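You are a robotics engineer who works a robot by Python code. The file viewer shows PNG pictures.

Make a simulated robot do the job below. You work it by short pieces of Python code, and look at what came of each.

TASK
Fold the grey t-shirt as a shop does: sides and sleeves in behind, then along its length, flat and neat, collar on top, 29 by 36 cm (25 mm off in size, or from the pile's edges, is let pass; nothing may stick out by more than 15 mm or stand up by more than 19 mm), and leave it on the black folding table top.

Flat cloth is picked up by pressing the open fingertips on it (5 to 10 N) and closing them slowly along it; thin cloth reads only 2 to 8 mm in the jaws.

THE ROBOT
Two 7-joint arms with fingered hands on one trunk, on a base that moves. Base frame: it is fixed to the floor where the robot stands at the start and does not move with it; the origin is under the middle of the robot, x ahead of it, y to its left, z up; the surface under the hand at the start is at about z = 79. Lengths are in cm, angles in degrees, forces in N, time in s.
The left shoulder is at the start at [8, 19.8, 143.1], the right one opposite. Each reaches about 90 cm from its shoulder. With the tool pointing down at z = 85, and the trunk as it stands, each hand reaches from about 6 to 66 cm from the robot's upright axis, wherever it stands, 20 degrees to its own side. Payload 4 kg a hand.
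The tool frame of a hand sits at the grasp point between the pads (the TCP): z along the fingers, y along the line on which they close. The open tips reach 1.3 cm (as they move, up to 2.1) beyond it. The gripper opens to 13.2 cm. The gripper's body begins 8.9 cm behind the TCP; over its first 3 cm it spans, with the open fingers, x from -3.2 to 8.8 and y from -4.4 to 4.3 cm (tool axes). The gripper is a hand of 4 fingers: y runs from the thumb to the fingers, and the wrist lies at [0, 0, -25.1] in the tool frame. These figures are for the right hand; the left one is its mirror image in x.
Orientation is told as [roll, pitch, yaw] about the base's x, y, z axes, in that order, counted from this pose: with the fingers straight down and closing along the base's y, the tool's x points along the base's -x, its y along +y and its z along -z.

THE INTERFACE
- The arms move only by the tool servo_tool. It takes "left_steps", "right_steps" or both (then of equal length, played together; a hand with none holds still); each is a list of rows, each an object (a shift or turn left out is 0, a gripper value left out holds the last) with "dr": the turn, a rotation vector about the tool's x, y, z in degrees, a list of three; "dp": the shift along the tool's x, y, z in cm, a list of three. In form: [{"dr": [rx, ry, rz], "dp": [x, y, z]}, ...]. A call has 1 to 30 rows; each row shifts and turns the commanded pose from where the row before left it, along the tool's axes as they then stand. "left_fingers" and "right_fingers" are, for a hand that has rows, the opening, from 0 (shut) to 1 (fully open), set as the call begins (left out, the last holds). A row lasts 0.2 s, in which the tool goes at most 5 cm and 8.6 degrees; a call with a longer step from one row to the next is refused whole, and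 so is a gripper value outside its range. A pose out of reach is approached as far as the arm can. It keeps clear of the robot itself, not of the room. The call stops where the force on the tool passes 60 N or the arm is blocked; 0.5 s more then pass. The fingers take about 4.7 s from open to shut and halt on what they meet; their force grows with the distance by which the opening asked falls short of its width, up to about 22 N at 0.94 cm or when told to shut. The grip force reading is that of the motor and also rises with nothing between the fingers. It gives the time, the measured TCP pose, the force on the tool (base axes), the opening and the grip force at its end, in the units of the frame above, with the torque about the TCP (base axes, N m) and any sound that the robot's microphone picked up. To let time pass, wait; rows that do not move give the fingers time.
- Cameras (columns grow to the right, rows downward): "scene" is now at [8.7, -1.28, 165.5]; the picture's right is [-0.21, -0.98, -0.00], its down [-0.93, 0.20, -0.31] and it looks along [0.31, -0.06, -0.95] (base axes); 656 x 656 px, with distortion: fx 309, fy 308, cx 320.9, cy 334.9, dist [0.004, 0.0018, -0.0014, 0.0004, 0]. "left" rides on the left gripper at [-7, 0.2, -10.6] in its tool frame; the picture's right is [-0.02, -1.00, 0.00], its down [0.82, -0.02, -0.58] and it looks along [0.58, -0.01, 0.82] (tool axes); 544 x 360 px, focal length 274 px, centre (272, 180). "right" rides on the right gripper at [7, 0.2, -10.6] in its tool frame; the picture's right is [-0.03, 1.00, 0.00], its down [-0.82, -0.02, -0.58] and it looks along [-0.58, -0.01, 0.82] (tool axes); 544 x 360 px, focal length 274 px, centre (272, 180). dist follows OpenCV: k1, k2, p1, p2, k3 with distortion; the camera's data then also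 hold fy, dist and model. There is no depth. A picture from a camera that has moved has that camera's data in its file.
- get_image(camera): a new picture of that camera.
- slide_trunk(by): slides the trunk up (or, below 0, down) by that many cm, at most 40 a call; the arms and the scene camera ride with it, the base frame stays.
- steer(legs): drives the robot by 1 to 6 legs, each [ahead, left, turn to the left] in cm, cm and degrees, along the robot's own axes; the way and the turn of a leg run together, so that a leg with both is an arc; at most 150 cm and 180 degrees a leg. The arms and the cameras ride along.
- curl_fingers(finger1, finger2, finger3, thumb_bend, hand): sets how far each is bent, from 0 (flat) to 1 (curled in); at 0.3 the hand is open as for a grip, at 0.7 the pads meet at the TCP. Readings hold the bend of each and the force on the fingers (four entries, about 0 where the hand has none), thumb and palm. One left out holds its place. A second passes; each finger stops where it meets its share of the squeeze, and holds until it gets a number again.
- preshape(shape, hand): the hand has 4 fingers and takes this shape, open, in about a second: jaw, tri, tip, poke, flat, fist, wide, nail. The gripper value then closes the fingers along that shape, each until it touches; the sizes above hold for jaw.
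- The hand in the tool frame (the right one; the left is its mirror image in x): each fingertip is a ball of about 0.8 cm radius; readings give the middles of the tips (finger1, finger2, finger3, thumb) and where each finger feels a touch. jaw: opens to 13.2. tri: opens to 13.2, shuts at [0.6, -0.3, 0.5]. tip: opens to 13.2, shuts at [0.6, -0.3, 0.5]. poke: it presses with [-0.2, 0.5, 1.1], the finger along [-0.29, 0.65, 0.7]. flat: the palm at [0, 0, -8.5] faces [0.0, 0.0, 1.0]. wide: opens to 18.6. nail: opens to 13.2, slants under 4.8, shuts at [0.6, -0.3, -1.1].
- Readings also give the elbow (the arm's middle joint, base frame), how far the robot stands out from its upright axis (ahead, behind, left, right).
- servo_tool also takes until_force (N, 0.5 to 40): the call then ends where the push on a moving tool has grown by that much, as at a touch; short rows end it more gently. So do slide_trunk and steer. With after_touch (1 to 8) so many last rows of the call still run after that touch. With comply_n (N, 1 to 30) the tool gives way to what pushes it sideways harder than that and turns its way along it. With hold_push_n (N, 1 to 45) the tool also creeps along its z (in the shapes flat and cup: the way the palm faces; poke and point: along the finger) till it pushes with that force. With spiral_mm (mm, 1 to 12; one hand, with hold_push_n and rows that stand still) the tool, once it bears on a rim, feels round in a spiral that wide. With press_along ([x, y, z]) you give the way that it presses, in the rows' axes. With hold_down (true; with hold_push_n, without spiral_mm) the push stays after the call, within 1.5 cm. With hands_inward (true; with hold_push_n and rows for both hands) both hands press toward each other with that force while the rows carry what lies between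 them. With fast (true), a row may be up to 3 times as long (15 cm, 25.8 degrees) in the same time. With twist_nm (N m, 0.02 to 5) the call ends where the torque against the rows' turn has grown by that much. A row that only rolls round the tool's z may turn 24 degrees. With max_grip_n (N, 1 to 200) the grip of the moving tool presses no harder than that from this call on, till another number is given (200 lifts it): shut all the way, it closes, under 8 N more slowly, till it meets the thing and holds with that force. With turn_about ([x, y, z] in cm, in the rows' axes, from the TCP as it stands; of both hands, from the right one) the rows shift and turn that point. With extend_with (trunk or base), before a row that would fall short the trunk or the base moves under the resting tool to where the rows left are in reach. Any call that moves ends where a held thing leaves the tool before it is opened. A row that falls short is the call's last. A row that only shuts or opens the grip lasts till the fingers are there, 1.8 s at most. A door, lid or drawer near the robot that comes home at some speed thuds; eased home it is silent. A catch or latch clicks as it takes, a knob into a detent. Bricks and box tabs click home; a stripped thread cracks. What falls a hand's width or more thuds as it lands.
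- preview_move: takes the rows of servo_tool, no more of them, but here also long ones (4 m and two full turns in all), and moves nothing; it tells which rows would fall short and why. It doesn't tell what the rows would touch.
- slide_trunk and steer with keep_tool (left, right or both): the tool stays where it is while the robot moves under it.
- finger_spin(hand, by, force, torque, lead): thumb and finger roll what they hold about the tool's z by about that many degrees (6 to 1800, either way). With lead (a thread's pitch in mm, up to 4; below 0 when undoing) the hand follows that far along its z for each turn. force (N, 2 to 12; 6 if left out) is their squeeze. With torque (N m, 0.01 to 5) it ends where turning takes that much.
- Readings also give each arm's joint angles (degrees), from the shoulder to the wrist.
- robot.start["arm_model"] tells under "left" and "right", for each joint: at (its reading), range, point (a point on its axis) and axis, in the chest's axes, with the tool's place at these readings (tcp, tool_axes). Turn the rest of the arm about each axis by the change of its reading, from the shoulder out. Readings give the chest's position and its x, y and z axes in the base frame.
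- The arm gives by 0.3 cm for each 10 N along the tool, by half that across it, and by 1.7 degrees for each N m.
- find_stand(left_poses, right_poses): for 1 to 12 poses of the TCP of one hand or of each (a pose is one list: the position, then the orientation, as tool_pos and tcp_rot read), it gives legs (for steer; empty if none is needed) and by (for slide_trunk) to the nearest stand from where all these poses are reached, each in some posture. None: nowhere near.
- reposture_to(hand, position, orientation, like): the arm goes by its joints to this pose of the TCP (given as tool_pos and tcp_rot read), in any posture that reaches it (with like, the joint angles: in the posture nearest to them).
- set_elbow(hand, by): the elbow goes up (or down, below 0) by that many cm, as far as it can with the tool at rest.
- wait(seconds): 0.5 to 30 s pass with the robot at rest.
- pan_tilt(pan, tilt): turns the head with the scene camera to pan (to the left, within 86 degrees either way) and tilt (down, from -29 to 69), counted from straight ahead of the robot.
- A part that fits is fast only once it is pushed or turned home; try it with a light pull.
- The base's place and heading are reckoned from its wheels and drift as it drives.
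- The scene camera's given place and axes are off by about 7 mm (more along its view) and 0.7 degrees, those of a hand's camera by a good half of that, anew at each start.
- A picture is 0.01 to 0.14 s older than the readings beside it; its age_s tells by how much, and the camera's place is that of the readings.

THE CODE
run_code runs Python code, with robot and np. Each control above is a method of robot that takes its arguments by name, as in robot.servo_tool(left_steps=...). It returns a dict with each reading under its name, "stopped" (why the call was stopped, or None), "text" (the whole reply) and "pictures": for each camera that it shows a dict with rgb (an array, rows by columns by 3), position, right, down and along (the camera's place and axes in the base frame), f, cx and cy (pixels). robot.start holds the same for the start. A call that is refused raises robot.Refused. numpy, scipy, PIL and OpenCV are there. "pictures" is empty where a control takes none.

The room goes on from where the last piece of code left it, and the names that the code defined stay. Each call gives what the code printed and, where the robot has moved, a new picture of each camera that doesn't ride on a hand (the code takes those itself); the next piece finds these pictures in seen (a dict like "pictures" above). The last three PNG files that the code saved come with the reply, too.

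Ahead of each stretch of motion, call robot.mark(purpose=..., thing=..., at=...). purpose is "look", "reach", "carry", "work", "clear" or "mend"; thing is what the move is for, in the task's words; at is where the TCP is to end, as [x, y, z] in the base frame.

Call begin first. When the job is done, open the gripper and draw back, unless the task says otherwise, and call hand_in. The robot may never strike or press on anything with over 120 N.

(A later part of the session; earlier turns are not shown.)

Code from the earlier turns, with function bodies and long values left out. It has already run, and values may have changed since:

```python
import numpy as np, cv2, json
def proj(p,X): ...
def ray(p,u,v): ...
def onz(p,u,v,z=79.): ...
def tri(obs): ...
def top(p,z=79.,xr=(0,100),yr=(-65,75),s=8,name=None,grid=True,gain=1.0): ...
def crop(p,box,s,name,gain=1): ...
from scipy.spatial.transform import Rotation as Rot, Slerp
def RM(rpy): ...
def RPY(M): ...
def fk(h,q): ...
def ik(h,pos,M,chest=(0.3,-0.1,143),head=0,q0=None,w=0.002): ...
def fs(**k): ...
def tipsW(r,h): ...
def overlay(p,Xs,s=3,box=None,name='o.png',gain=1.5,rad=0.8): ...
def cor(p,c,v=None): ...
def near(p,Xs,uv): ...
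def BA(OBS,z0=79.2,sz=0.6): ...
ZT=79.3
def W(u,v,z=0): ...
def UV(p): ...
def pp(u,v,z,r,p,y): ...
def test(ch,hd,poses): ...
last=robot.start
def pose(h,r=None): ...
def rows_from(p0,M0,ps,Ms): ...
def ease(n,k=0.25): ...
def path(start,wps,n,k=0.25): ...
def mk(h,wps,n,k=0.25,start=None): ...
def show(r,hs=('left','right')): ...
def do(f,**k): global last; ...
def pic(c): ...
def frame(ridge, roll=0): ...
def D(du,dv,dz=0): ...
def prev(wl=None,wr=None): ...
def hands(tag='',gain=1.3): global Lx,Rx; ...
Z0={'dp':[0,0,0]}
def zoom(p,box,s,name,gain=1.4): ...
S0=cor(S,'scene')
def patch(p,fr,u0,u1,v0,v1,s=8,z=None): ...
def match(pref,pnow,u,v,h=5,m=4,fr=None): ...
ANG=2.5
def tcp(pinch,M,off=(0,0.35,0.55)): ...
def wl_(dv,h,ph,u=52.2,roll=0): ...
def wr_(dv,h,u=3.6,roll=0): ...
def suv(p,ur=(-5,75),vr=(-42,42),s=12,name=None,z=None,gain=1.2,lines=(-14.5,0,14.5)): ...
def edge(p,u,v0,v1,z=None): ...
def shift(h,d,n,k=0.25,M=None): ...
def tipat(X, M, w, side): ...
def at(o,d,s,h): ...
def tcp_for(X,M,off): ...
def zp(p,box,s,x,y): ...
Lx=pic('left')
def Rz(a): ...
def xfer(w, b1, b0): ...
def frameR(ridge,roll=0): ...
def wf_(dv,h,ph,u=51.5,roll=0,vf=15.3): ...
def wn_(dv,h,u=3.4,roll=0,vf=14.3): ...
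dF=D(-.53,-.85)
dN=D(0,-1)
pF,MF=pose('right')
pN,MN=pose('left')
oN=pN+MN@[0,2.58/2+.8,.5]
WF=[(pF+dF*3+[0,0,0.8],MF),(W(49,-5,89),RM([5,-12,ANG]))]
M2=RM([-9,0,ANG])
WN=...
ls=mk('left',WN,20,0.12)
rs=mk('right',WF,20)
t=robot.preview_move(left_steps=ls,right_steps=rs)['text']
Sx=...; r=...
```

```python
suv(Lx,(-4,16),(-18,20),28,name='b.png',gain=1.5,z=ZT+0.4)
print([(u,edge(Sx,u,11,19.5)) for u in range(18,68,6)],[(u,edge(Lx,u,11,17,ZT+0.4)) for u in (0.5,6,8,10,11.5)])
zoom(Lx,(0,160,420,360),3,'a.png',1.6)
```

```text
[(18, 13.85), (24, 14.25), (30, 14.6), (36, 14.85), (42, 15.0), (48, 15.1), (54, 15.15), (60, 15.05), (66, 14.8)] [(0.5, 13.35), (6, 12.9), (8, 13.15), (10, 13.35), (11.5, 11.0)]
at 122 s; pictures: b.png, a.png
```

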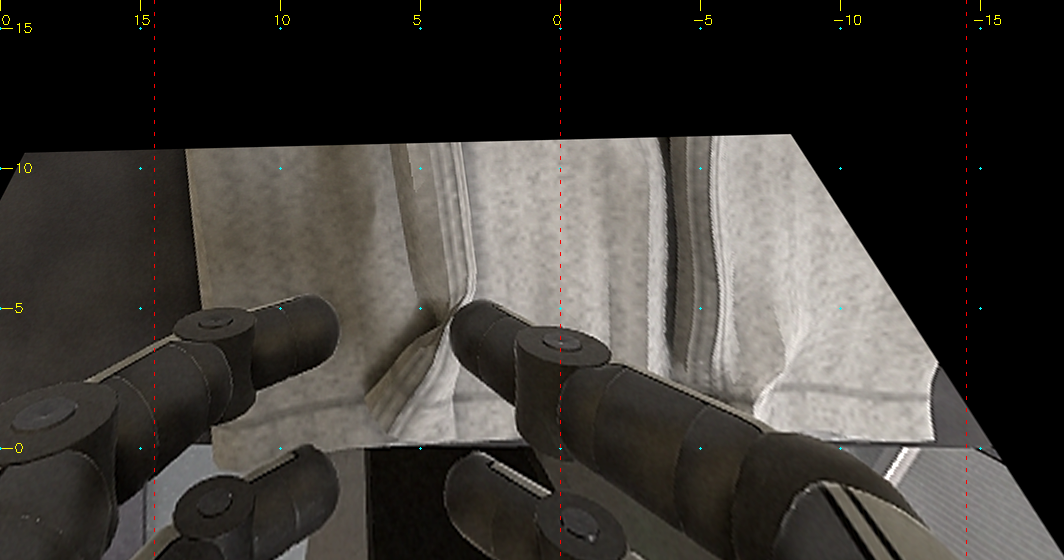

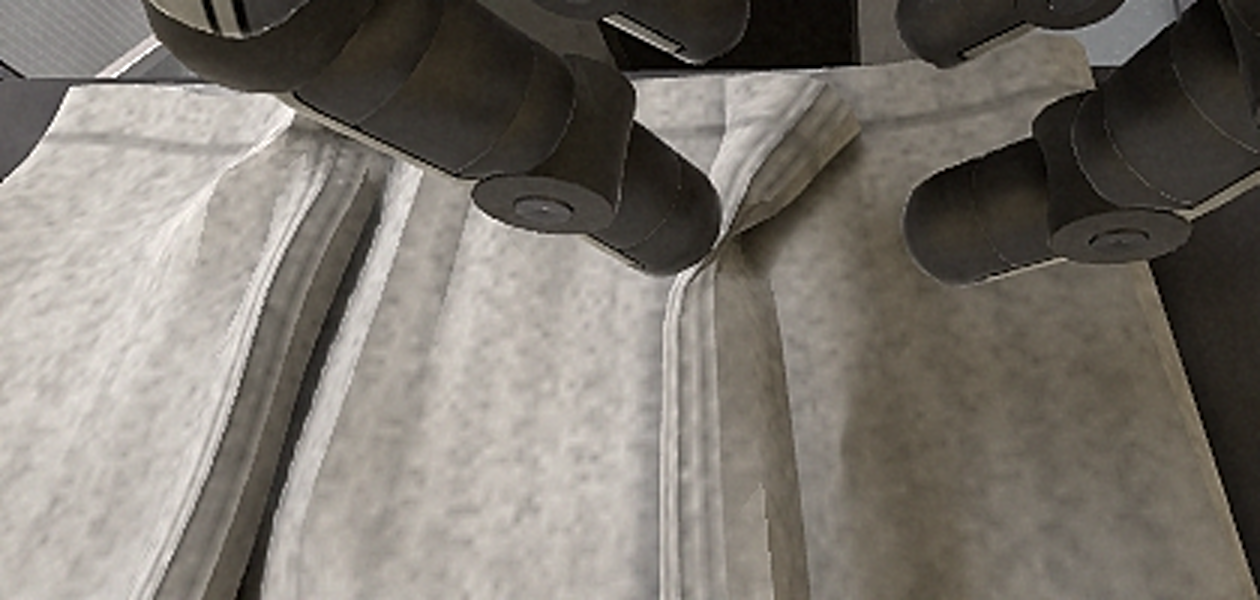

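```python
MN=RM([0,0,ANG])
robot.mark(purpose='mend',thing='hem end of the folded left side',at=list(W(5.2,12.0,80.8)))
s1=(W(4.7,9.8,80.78),MN); s2=(W(5.2,12.0,80.78),MN); s3=(W(7,11.5,87),MN)
ls=mk('left',[(W(4.7,9.6,83),MN),s1],8)+mk('left',[s2],7,start=s1)+mk('left',[(W(5.2,12,83),MN),s3],8,start=s2)
r=do('servo_tool',left_steps=ls); show(r,['left'])
hands(gain=1.4); Sx=pic('scene'); suv(Sx,name='a.png'); suv(Lx,(-4,18),(-18,20),28,name='b.png',gain=1.5,z=ZT+0.4)
print([(u,edge(Sx,u,11,19.5)) for u in range(24,68,6)])
```

```text
t 126.9 stopped None base [7.83, -9.28, 41.7] chest [8.04, -9.48, 130.67]
  left [24.18, -2.26, 86.98] [0.2, 0.1, 2.6] F [-1.0, -1.2, -1.0] w 2.46 g 0.0 ff [0.0, 0.0, 0.1, 0.0, 0.0, 0.0] q [-70.7, -40.6, 57.6, 97.2, 116.3, 152.0, -122.1]
[(24, 15.0), (30, 14.95), (36, 15.05), (42, 15.1), (48, 15.15), (54, 15.15), (60, 15.05), (66, 14.85)]
at 127 s; pictures: scene, hands.png, a.png, b.png
```

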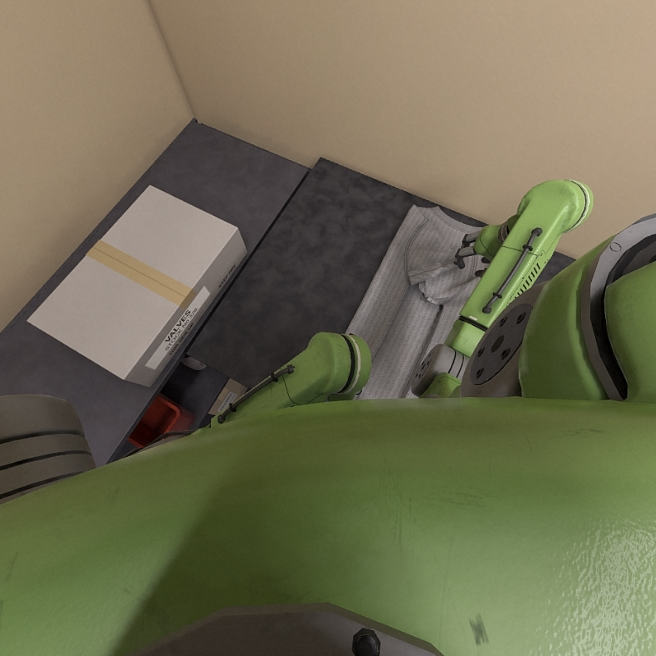

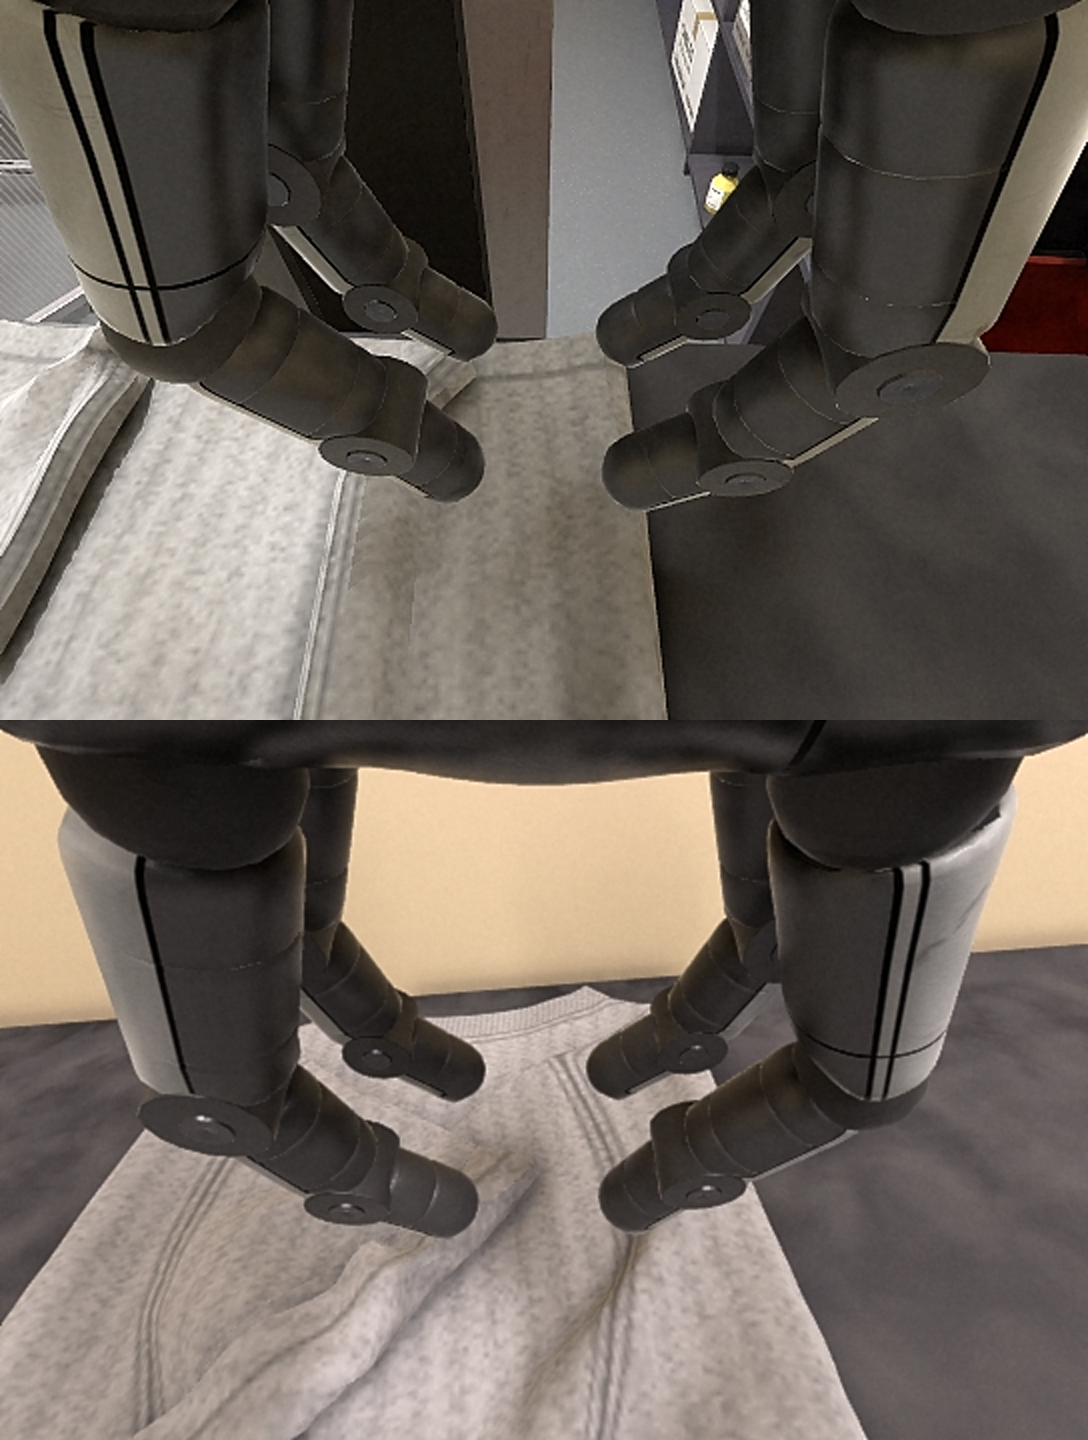

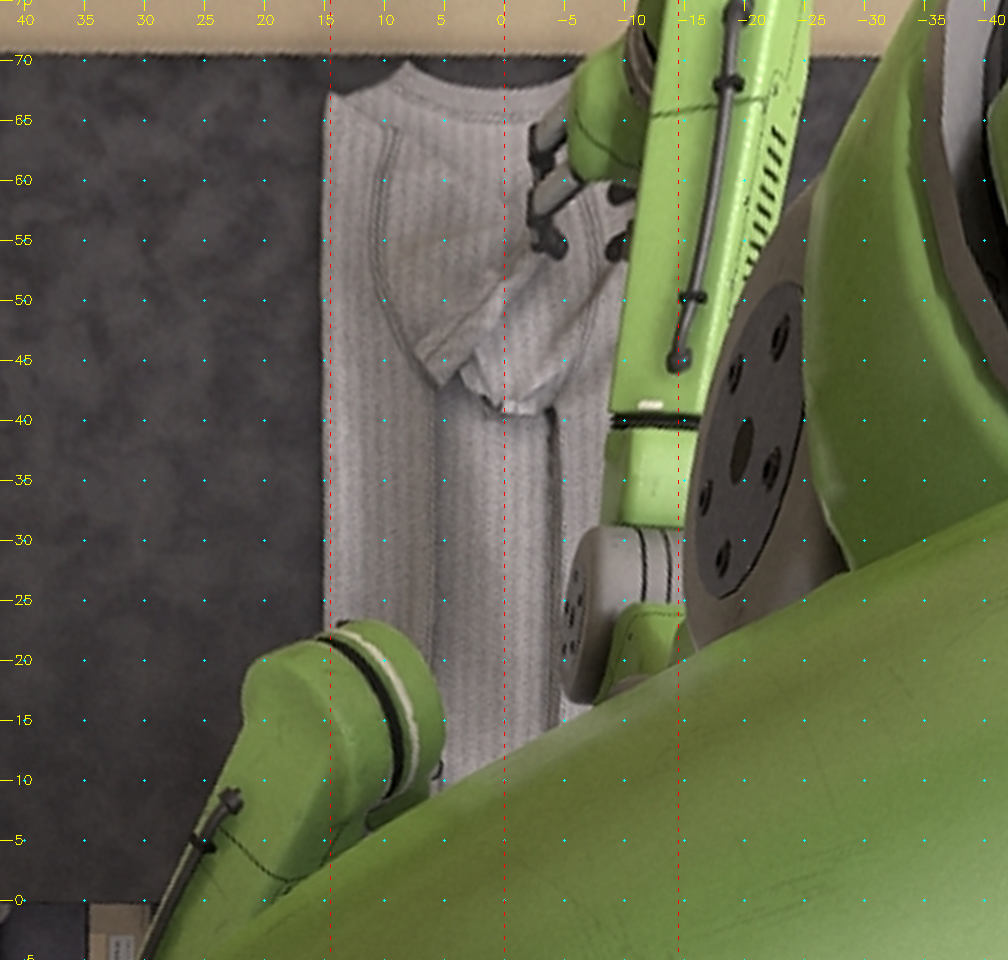

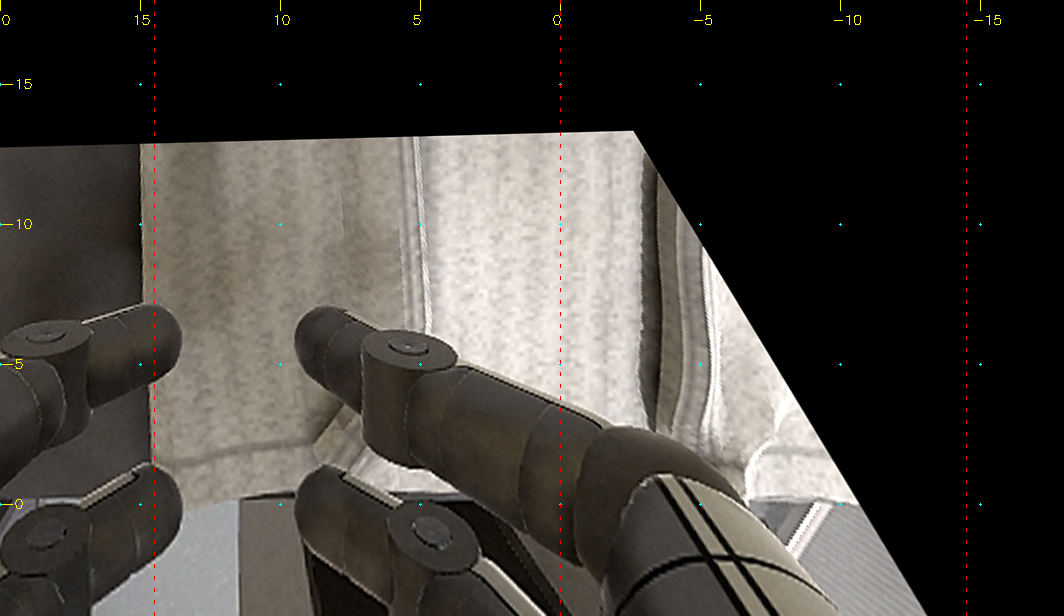

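```python
robot.mark(purpose='reach',thing='shoulders of the grey t-shirt',at=list(W(62.5,11.5,85)))
r=do('steer',legs=[[3.9,-5.95,-39.4]]); show(r); print(r['stands out'])
hands(gain=1.3); Sx=pic('scene'); suv(Sx,name='a.png')
print([(u,edge(Sx,u,11,19.5)) for u in range(24,68,6)],[(u,edge(Sx,u,-18,-10)) for u in range(24,68,6)])
```

```text
t 129.3 stopped None base [13.36, -13.42, 2.8] chest [13.67, -13.34, 130.66]
  left [30.79, -17.83, 87.0] [0.2, 0.0, -36.1] F [-1.3, -1.6, 0.4] w 2.46 g 0.1 ff [0.1, 0.1, 0.0, 0.0, 0.0, 0.0] q [-70.8, -40.6, 57.6, 97.3, 116.3, 152.0, -122.1]
  right [54.87, -55.92, 88.99] [5.0, -12.2, -36.3] F [0.3, 0.0, 0.9] w 2.73 g 0.0 ff [0.0, 0.1, 0.1, 0.0, 0.0, 0.0] q [42.6, -21.9, 53.8, 85.3, 54.9, -133.1, -42.5]
[44.0, 28.0, 38.0, 51.0]
[(24, 15.55), (30, 15.55), (36, 15.6), (42, 15.75), (48, 15.85), (54, 15.9), (60, 15.8), (66, 15.6)] [(24, -11.15), (30, -13.4), (36, -13.35), (42, -13.0), (48, -12.65), (54, -12.25), (60, -12.05), (66, -11.45)]
at 129 s; pictures: scene, hands.png, a.png
```

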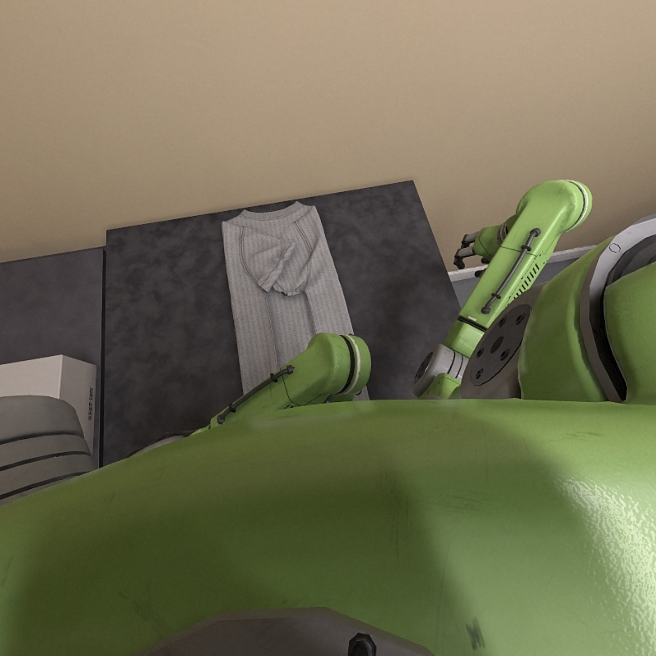

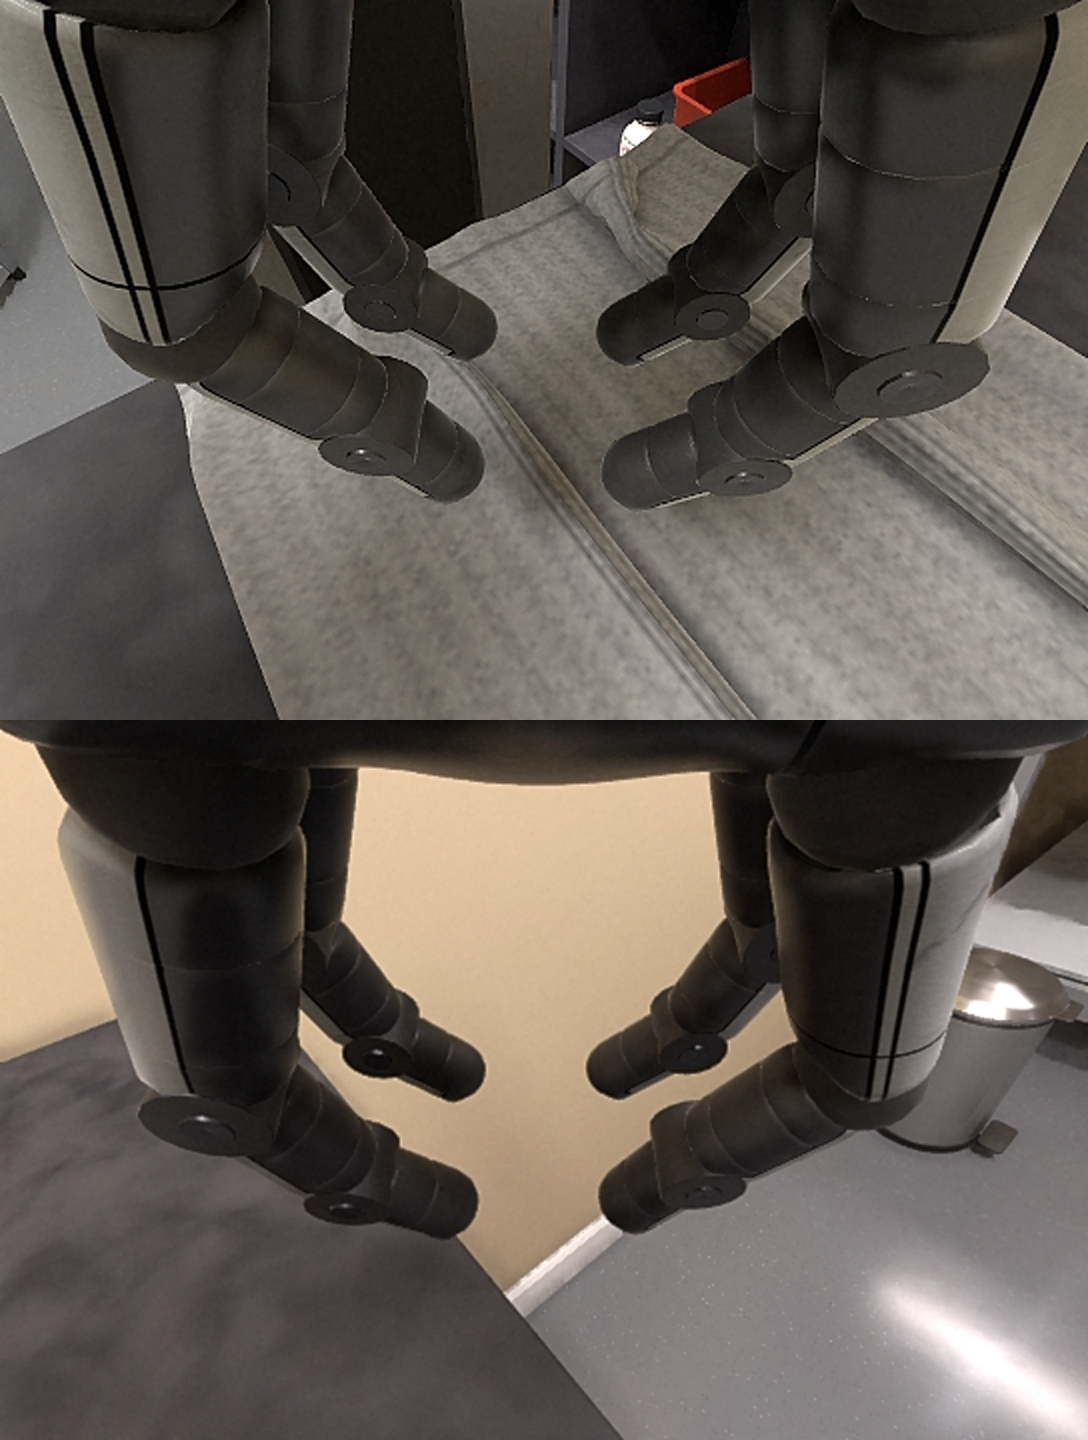

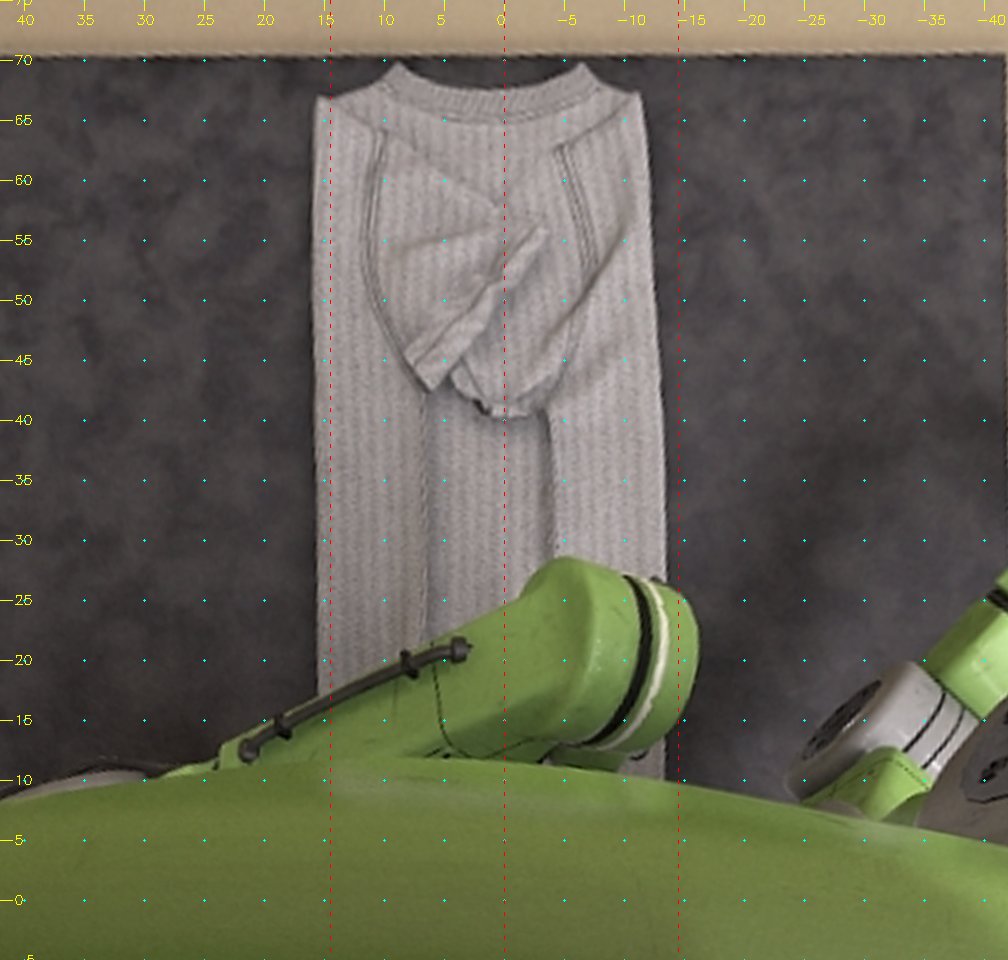

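```python
crop(Sx,(430,225,610,300),6,'a.png',1.2); zoom(Rx,(220,200,420,330),5,'b.png',1.1)
# baseboard floor line from the start picture and the present ones
for p,pts in ((S0,[(459,259.5),(575,234)]),):
    for uv in pts: print('floor line',UV(onz(p,*uv,0)))
MU=RM([0,0,ANG+90])
def wu(u,v,h,roll=0):
    M=Rot.from_rotvec(D(0,-1)*np.radians(roll)).as_matrix()@MU
    return (W(u,v,ZT+h)-M@np.array([0,0.2,0.55]),M)
print(wu(60,0,1,30)[1][:,2])
wl=[wu(56,12.5,8),wu(62.5,12.3,4),wu(62.5,12.3,0.9),wu(60.6,12.3,0.9),wu(51,12.3,12,20),wu(40,12.3,12,35),wu(34,12.3,3.5,50)]
wr=[wu(56,-8.5,8),wu(62.5,-8.4,4),wu(62.5,-8.4,0.9),wu(60.6,-8.4,0.9),wu(51,-8.4,12,20),wu(40,-8.4,12,35),wu(34,-8.4,3.5,50)]
prev(wl,wr)
ch=np.array(last['chest position'])
for h,ws in (('left',wl),('right',wr)):
    q=np.array(last[h+'_joint angles'])
    for w in ws:
        q,e,pts=ik(h,w[0],w[1],ch,2.8,q); print(h,round(e,2),np.round(q),np.round(pts[3]))
```

```text
floor line [ 69.22 -94.29]
floor line [  67.92 -171.03]
[ 0.5   0.02 -0.87]
every row is in reach
left fingertips at the last pose, as now bent (base frame): [[49.8, 1.3, 81.5], [50.0, -2.3, 81.5], [52.5, -2.1, 84.5], [52.4, 1.5, 84.5]]
right fingertips at the last pose, as now bent (base frame): [[50.8, -22.9, 81.3], [50.6, -19.3, 81.3], [53.3, -19.2, 84.5], [53.5, -22.8, 84.5]]
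left 0.0 [ -9.  27.  22.  57. 129. 136. -42.] [ 43.   4. 108.]
left 0.0 [ -9.  54.   1.  33. 146. 106. -25.] [ 50.   4. 114.]
left 0.0 [ -9.  63.  -8.  23. 152.  92. -19.] [ 51.   4. 116.]
left 0.0 [ -9.  48.   1.  38. 147. 105. -25.] [ 48.   4. 111.]
left 0.0 [-13.   1.  30.  92. 128. 132. -37.] [ 33.   5. 101.]
left 0.0 [-22. -25.  23. 125. 132. 110. -18.] [17.  8. 99.]
left 0.0 [-39. -40.   6. 126. 127.  65.  32.] [  7.  17. 102.]
right 0.0 [ -11.   27.   25.   54.   50. -134. -119.] [ 45. -27. 108.]
right 0.0 [ -10.   54.    2.   31.   33. -105. -137.] [ 51. -26. 114.]
right 0.01 [ -10.   65.  -10.   20.   27.  -90. -144.] [ 53. -26. 117.]
right 0.0 [ -10.   48.    1.   38.   33. -105. -137.] [ 49. -26. 111.]
right 0.0 [ -15.    2.   29.   93.   43. -132. -119.] [ 34. -29. 101.]
right 0.0 [ -25.  -24.   23.  125.   22. -112. -123.] [ 19. -34.  98.]
right 0.0 [ -44.  -38.    7.  124.  -19.  -70. -107.] [ 11. -44. 101.]
at 129 s; pictures: scene, a.png, b.png
```

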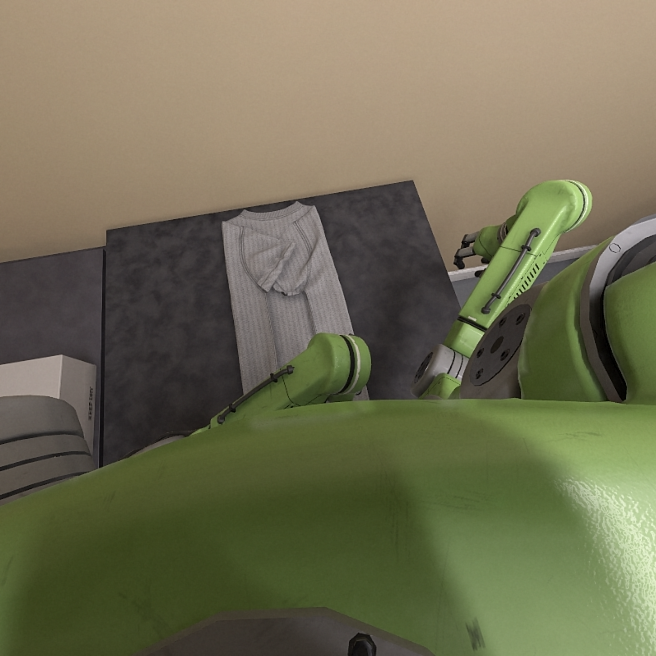

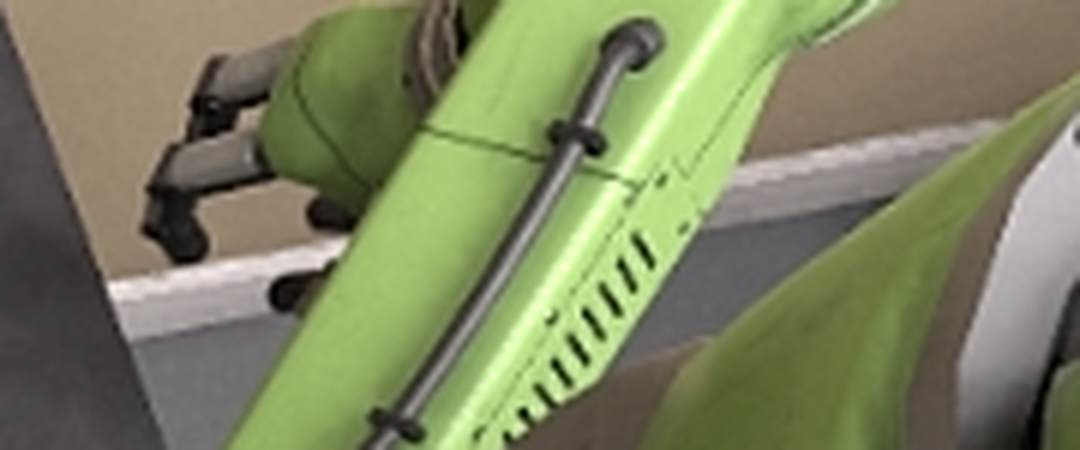

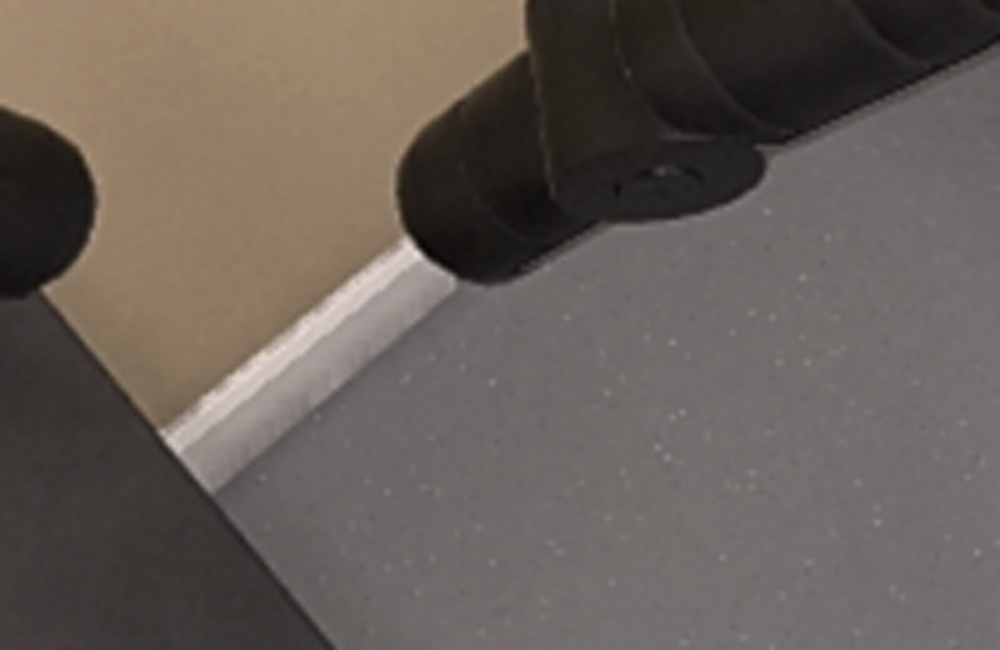

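```python
def line(p,fl,tf,tb):
    X=onz(p,*fl,0); u0=UV(X)[0]
    d=ray(p,*tf); du=d@D(1,0); t=(u0-UV(p['position'])[0])/du; h=p['position'][2]+t*d[2]
    return round(u0,1),round(h,1),round(UV(onz(p,*tb,h))[0],1),round(UV(X)[1])
f=lambda x,y: zp(Rx,(220,200),5,x,y)[1:]
print(line(Rx,f(215,492),f(178,452),f(163,432)))
g=lambda x,y:(430+(x+.5)/6-.5,225+(y+.5)/6-.5)
print(line(Sx,g(135,340),g(122,308),g(112,283)),line(Sx,g(730,225),g(725,192),g(735,172)))
print(UV(onz(Sx,413.5,180.5,79.1)),UV(onz(Sx,106,230,79.1)))
```

```text
(np.float64(69.9), np.float64(8.9), np.float64(71.7), -58)
(np.float64(69.6), np.float64(7.6), np.float64(72.1), -88) (np.float64(70.0), np.float64(7.6), np.float64(71.7), -146)
[ 70.32 -42.14] [70.33 47.79]
at 129 s; pictures: none, as the robot has not moved
```

```python
WO=3.8
tl=(W(60.5,12.4,91),MU); tr=(W(60.5,-8.5,91),MU)
robot.mark(purpose='reach',thing='shoulders of the grey t-shirt',at=list(W(63,12.4,80.8)))
pL,ML=pose('left'); pR,MR=pose('right')
def mids(h,t,fs_,bump):
    p,M=pose(h); s=Slerp([0,1],Rot.from_matrix([M,t[1]]))
    return [(p+(t[0]-p)*f+np.array(bump)*np.sin(np.pi*f),s(f).as_matrix()) for f in fs_]+[t]
ls=mk('left',mids('left',tl,(.3,.65),[0,2,0]),24,0.2); rs=mk('right',mids('right',tr,(.3,.65),[0,0,0]),24,0.2)
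print(max(np.linalg.norm(x['dr']) for x in ls+rs))
t=robot.preview_move(left_steps=ls,right_steps=rs)['text']; print(t)
if 'every row' in t:
    r=do('servo_tool',left_steps=ls,right_steps=rs,left_fingers=WO/13.2,right_fingers=WO/13.2); show(r); print(r['stands out'])
    r=do('slide_trunk',by=-6); show(r); print(r['stands out'])
    hands(gain=1.3); suv(Lx,(50,74),(-4,22),30,name='a.png',z=ZT+0.3); suv(Rx,(50,74),(-18,8),30,name='b.png',z=ZT+0.3)
```

```text
6.542916675100961
every row is in reach
left fingertips at the last pose, as now bent (base frame): [[75.5, 2.6, 90.5], [75.6, -1.0, 90.5], [79.6, -0.8, 90.5], [79.5, 2.8, 90.5]]
right fingertips at the last pose, as now bent (base frame): [[76.4, -21.9, 90.5], [76.3, -18.3, 90.5], [80.5, -18.1, 90.5], [80.6, -21.7, 90.5]]
t 135.3 stopped None base [13.36, -13.42, 2.8] chest [14.06, -13.31, 130.4]
  left [77.64, 0.94, 90.96] [-0.1, 0.1, 92.6] F [-0.7, -0.6, -0.4] w 3.82 g 0.1 ff [0.1, 0.0, 0.0, 0.1, 0.0, 0.0] q [-9.0, 40.4, 14.9, 51.5, 129.4, 135.4, -42.1]
  right [78.46, -20.08, 90.92] [-0.1, -0.1, 92.4] F [-0.1, -0.3, 0.2] w 3.86 g 0.0 ff [0.1, 0.1, 0.0, 0.0, 0.0, 0.0] q [-9.6, 37.6, 20.3, 48.2, 49.8, -134.2, -119.9]
[71.0, 28.0, 28.0, 28.0]
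t 136.6 stopped None base [13.36, -13.42, 2.8] chest [14.02, -13.31, 124.48]
  left [77.59, 1.0, 85.04] [-0.1, 0.1, 92.6] F [-0.2, 2.0, 0.7] w 3.82 g 0.0 ff [0.0, 0.1, 0.0, 0.0, 0.0, 0.1] q [-9.0, 40.4, 14.8, 51.7, 129.4, 135.4, -42.2]
  right [78.47, -20.03, 85.05] [-0.2, -0.1, 92.4] F [-0.7, 0.1, 0.7] w 3.86 g 0.1 ff [0.0, 0.0, 0.0, 0.1, 0.0, 0.0] q [-9.6, 37.8, 20.2, 48.1, 49.8, -134.1, -119.9]
[71.0, 28.0, 28.0, 28.0]
at 137 s; pictures: scene, hands.png, a.png, b.png
```

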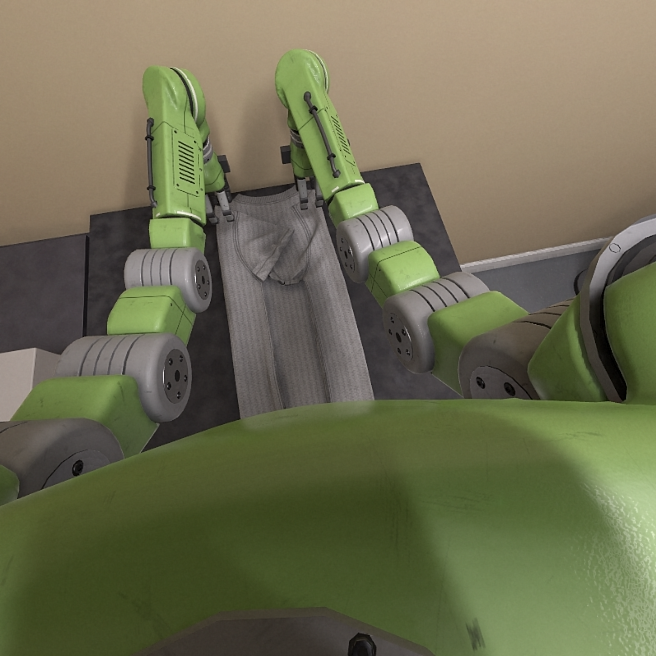

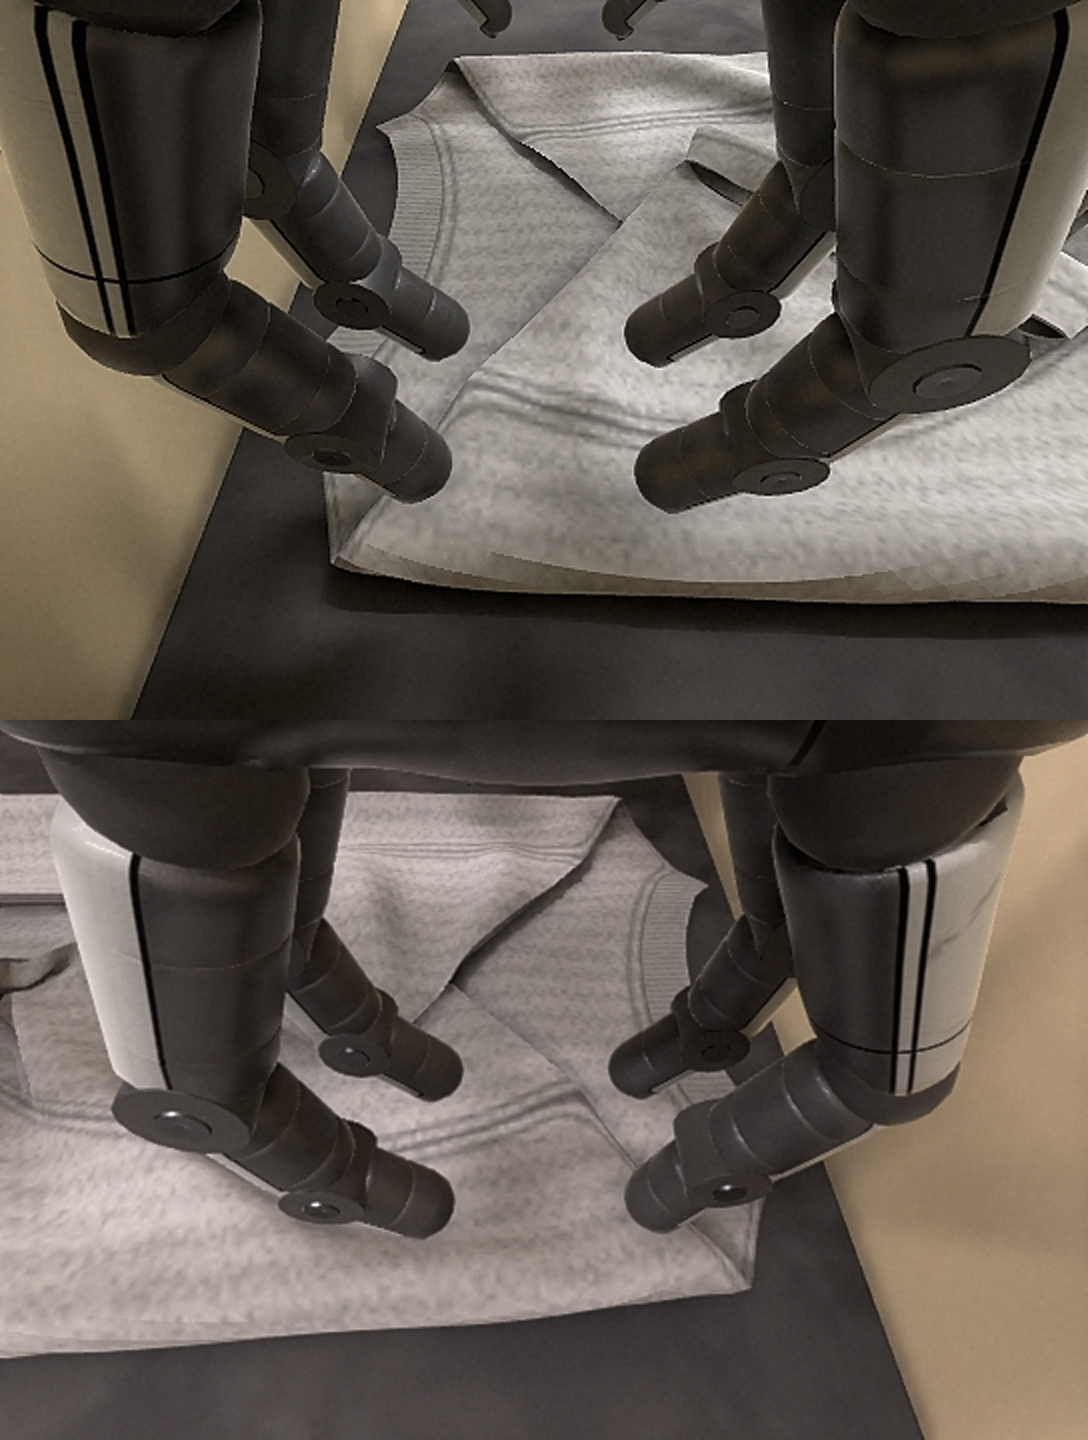

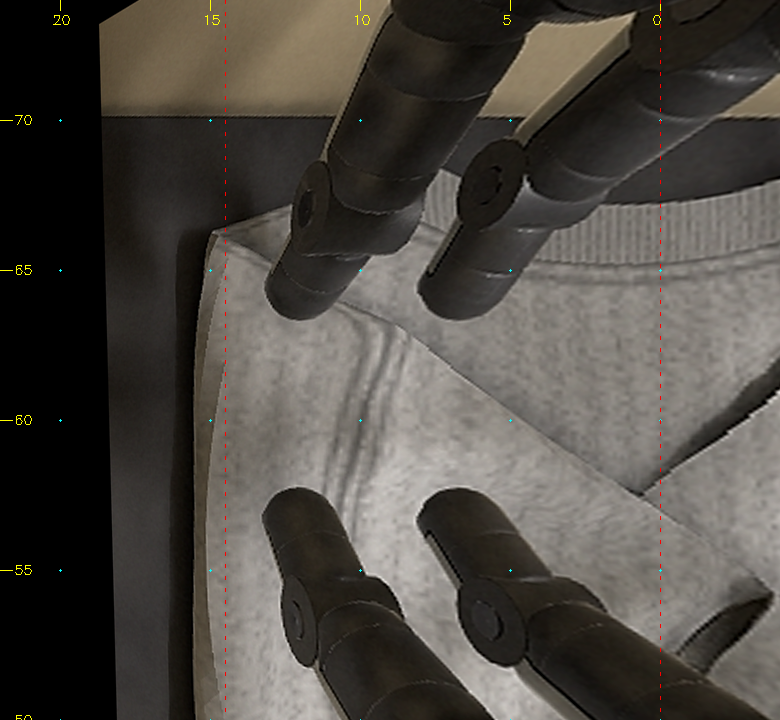

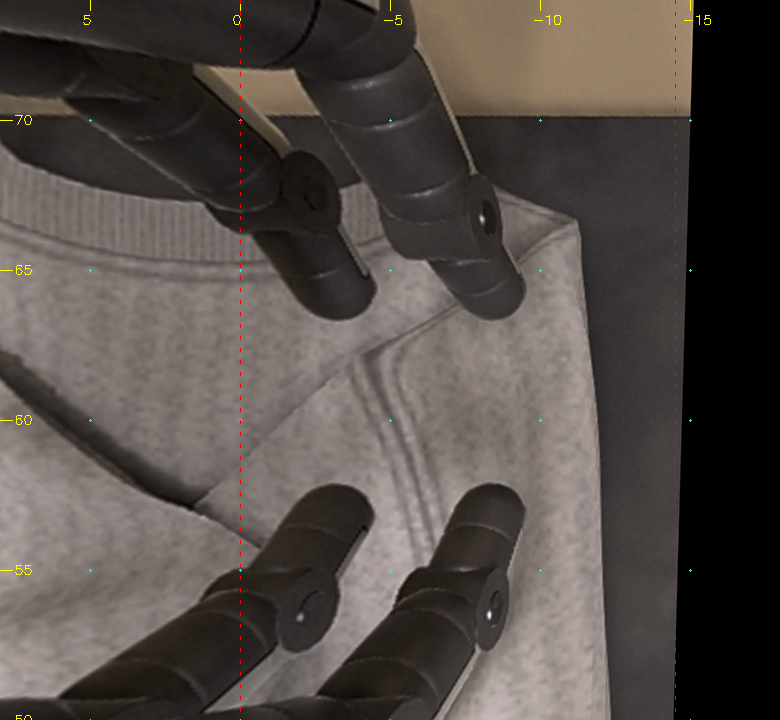

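```python
gl=(62.9,12.1); gr=(62.9,-8.2)
ls=mk('left',[(W(gl[0]-0.2,gl[1],83),MU),(W(*gl,81.15),MU)],8); rs=mk('right',[(W(gr[0]-0.2,gr[1],83),MU),(W(*gr,81.15),MU)],8)
t=robot.preview_move(left_steps=ls,right_steps=rs)['text']; print(t)
if 'every row' in t:
    r=do('servo_tool',left_steps=ls,right_steps=rs); show(r); print(r['stands out'])
    r=do('servo_tool',left_steps=[Z0]*7,right_steps=[Z0]*7,hold_push_n=8); show(r)
    print(UV(pose('left')[0]),UV(pose('right')[0]))
    hands(gain=1.4)
```

```text
every row is in reach
left fingertips at the last pose, as now bent (base frame): [[77.1, 2.3, 80.5], [77.3, -1.3, 80.5], [82.7, -1.1, 80.6], [82.5, 2.5, 80.6]]
right fingertips at the last pose, as now bent (base frame): [[78.2, -21.4, 80.6], [78.0, -17.8, 80.6], [83.4, -17.6, 80.5], [83.6, -21.2, 80.5]]
t 139.3 stopped None base [13.36, -13.42, 2.8] chest [14.06, -13.31, 124.48]
  left [79.88, 0.62, 81.15] [-0.1, 0.1, 92.6] F [1.3, 0.2, 0.9] w 3.84 g 0.2 ff [0.0, 0.1, 0.1, 0.0, 0.0, 0.0] q [-9.1, 50.0, 3.7, 42.9, 140.0, 118.5, -31.5]
  right [80.81, -19.51, 81.05] [0.1, 0.0, 92.5] F [0.7, 0.6, 1.9] w 3.86 g 0.2 ff [0.0, 0.0, 0.1, 0.1, 0.0, 0.0] q [-9.6, 48.6, 7.6, 39.5, 39.5, -117.5, -130.2]
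[74.0, 28.0, 28.0, 28.0]
t 141.2 stopped None base [13.36, -13.42, 2.8] chest [13.85, -13.33, 124.49]
  left [79.85, 0.64, 80.73] [0.0, 0.1, 92.6] F [-0.3, 0.6, 8.1] w 3.91 g 0.1 ff [0.1, 0.0, 0.0, 0.0, 0.0, 0.0] q [-9.1, 51.2, 2.5, 41.4, 141.0, 116.6, -30.4]
  right [80.78, -19.49, 80.76] [0.2, -0.1, 92.5] F [-0.3, 1.6, 9.3] w 3.82 g 0.1 ff [0.0, 0.0, 0.1, 0.0, 0.1, 0.0] q [-9.6, 49.7, 6.5, 38.2, 38.8, -116.0, -131.1]
[62.8  11.99] [62.86 -8.17]
at 141 s; pictures: scene, hands.png
```

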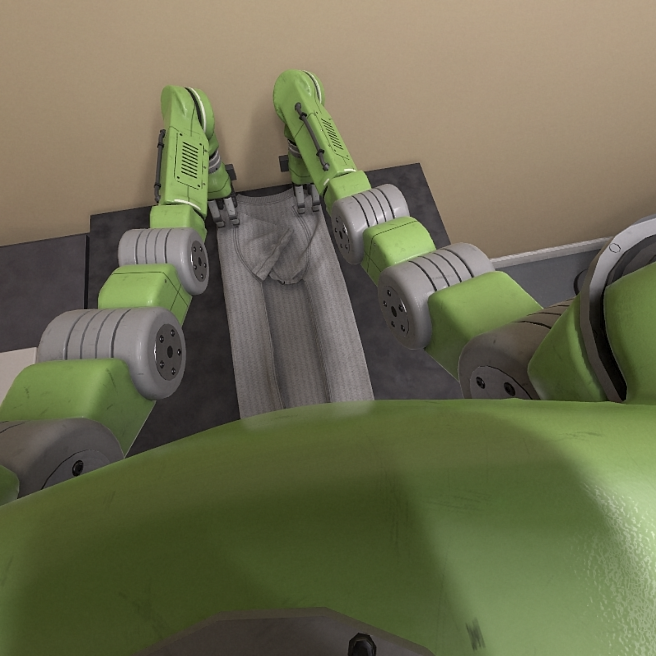

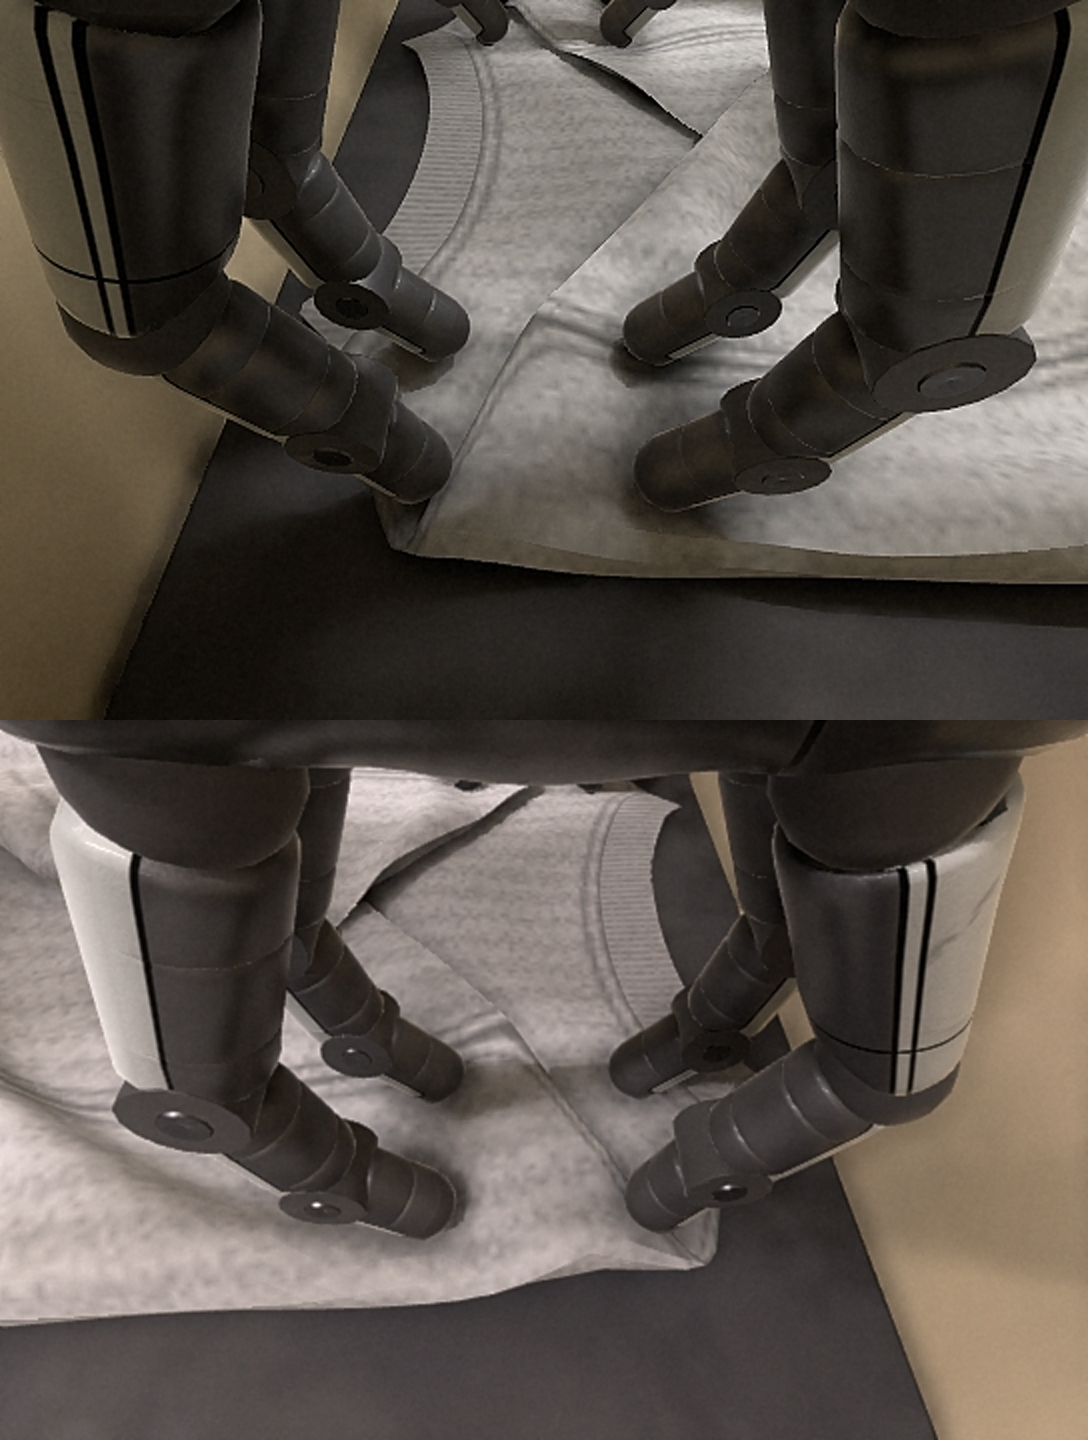

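```python
print(pose('left'),pose('right'))
S=pic('scene')
suv(S,(-10,80),(-35,35),10,'s.png')
hands()
```

```text
(array([79.85,  0.64, 80.73]), array([[ 0.05, -1.  ,  0.  ],
       [-1.  , -0.05, -0.  ],
       [ 0.  ,  0.  , -1.  ]])) (array([ 80.78, -19.49,  80.76]), array([[ 0.04, -1.  , -0.  ],
       [-1.  , -0.04,  0.  ],
       [-0.  ,  0.  , -1.  ]]))
at 141 s; pictures: s.png, hands.png
```

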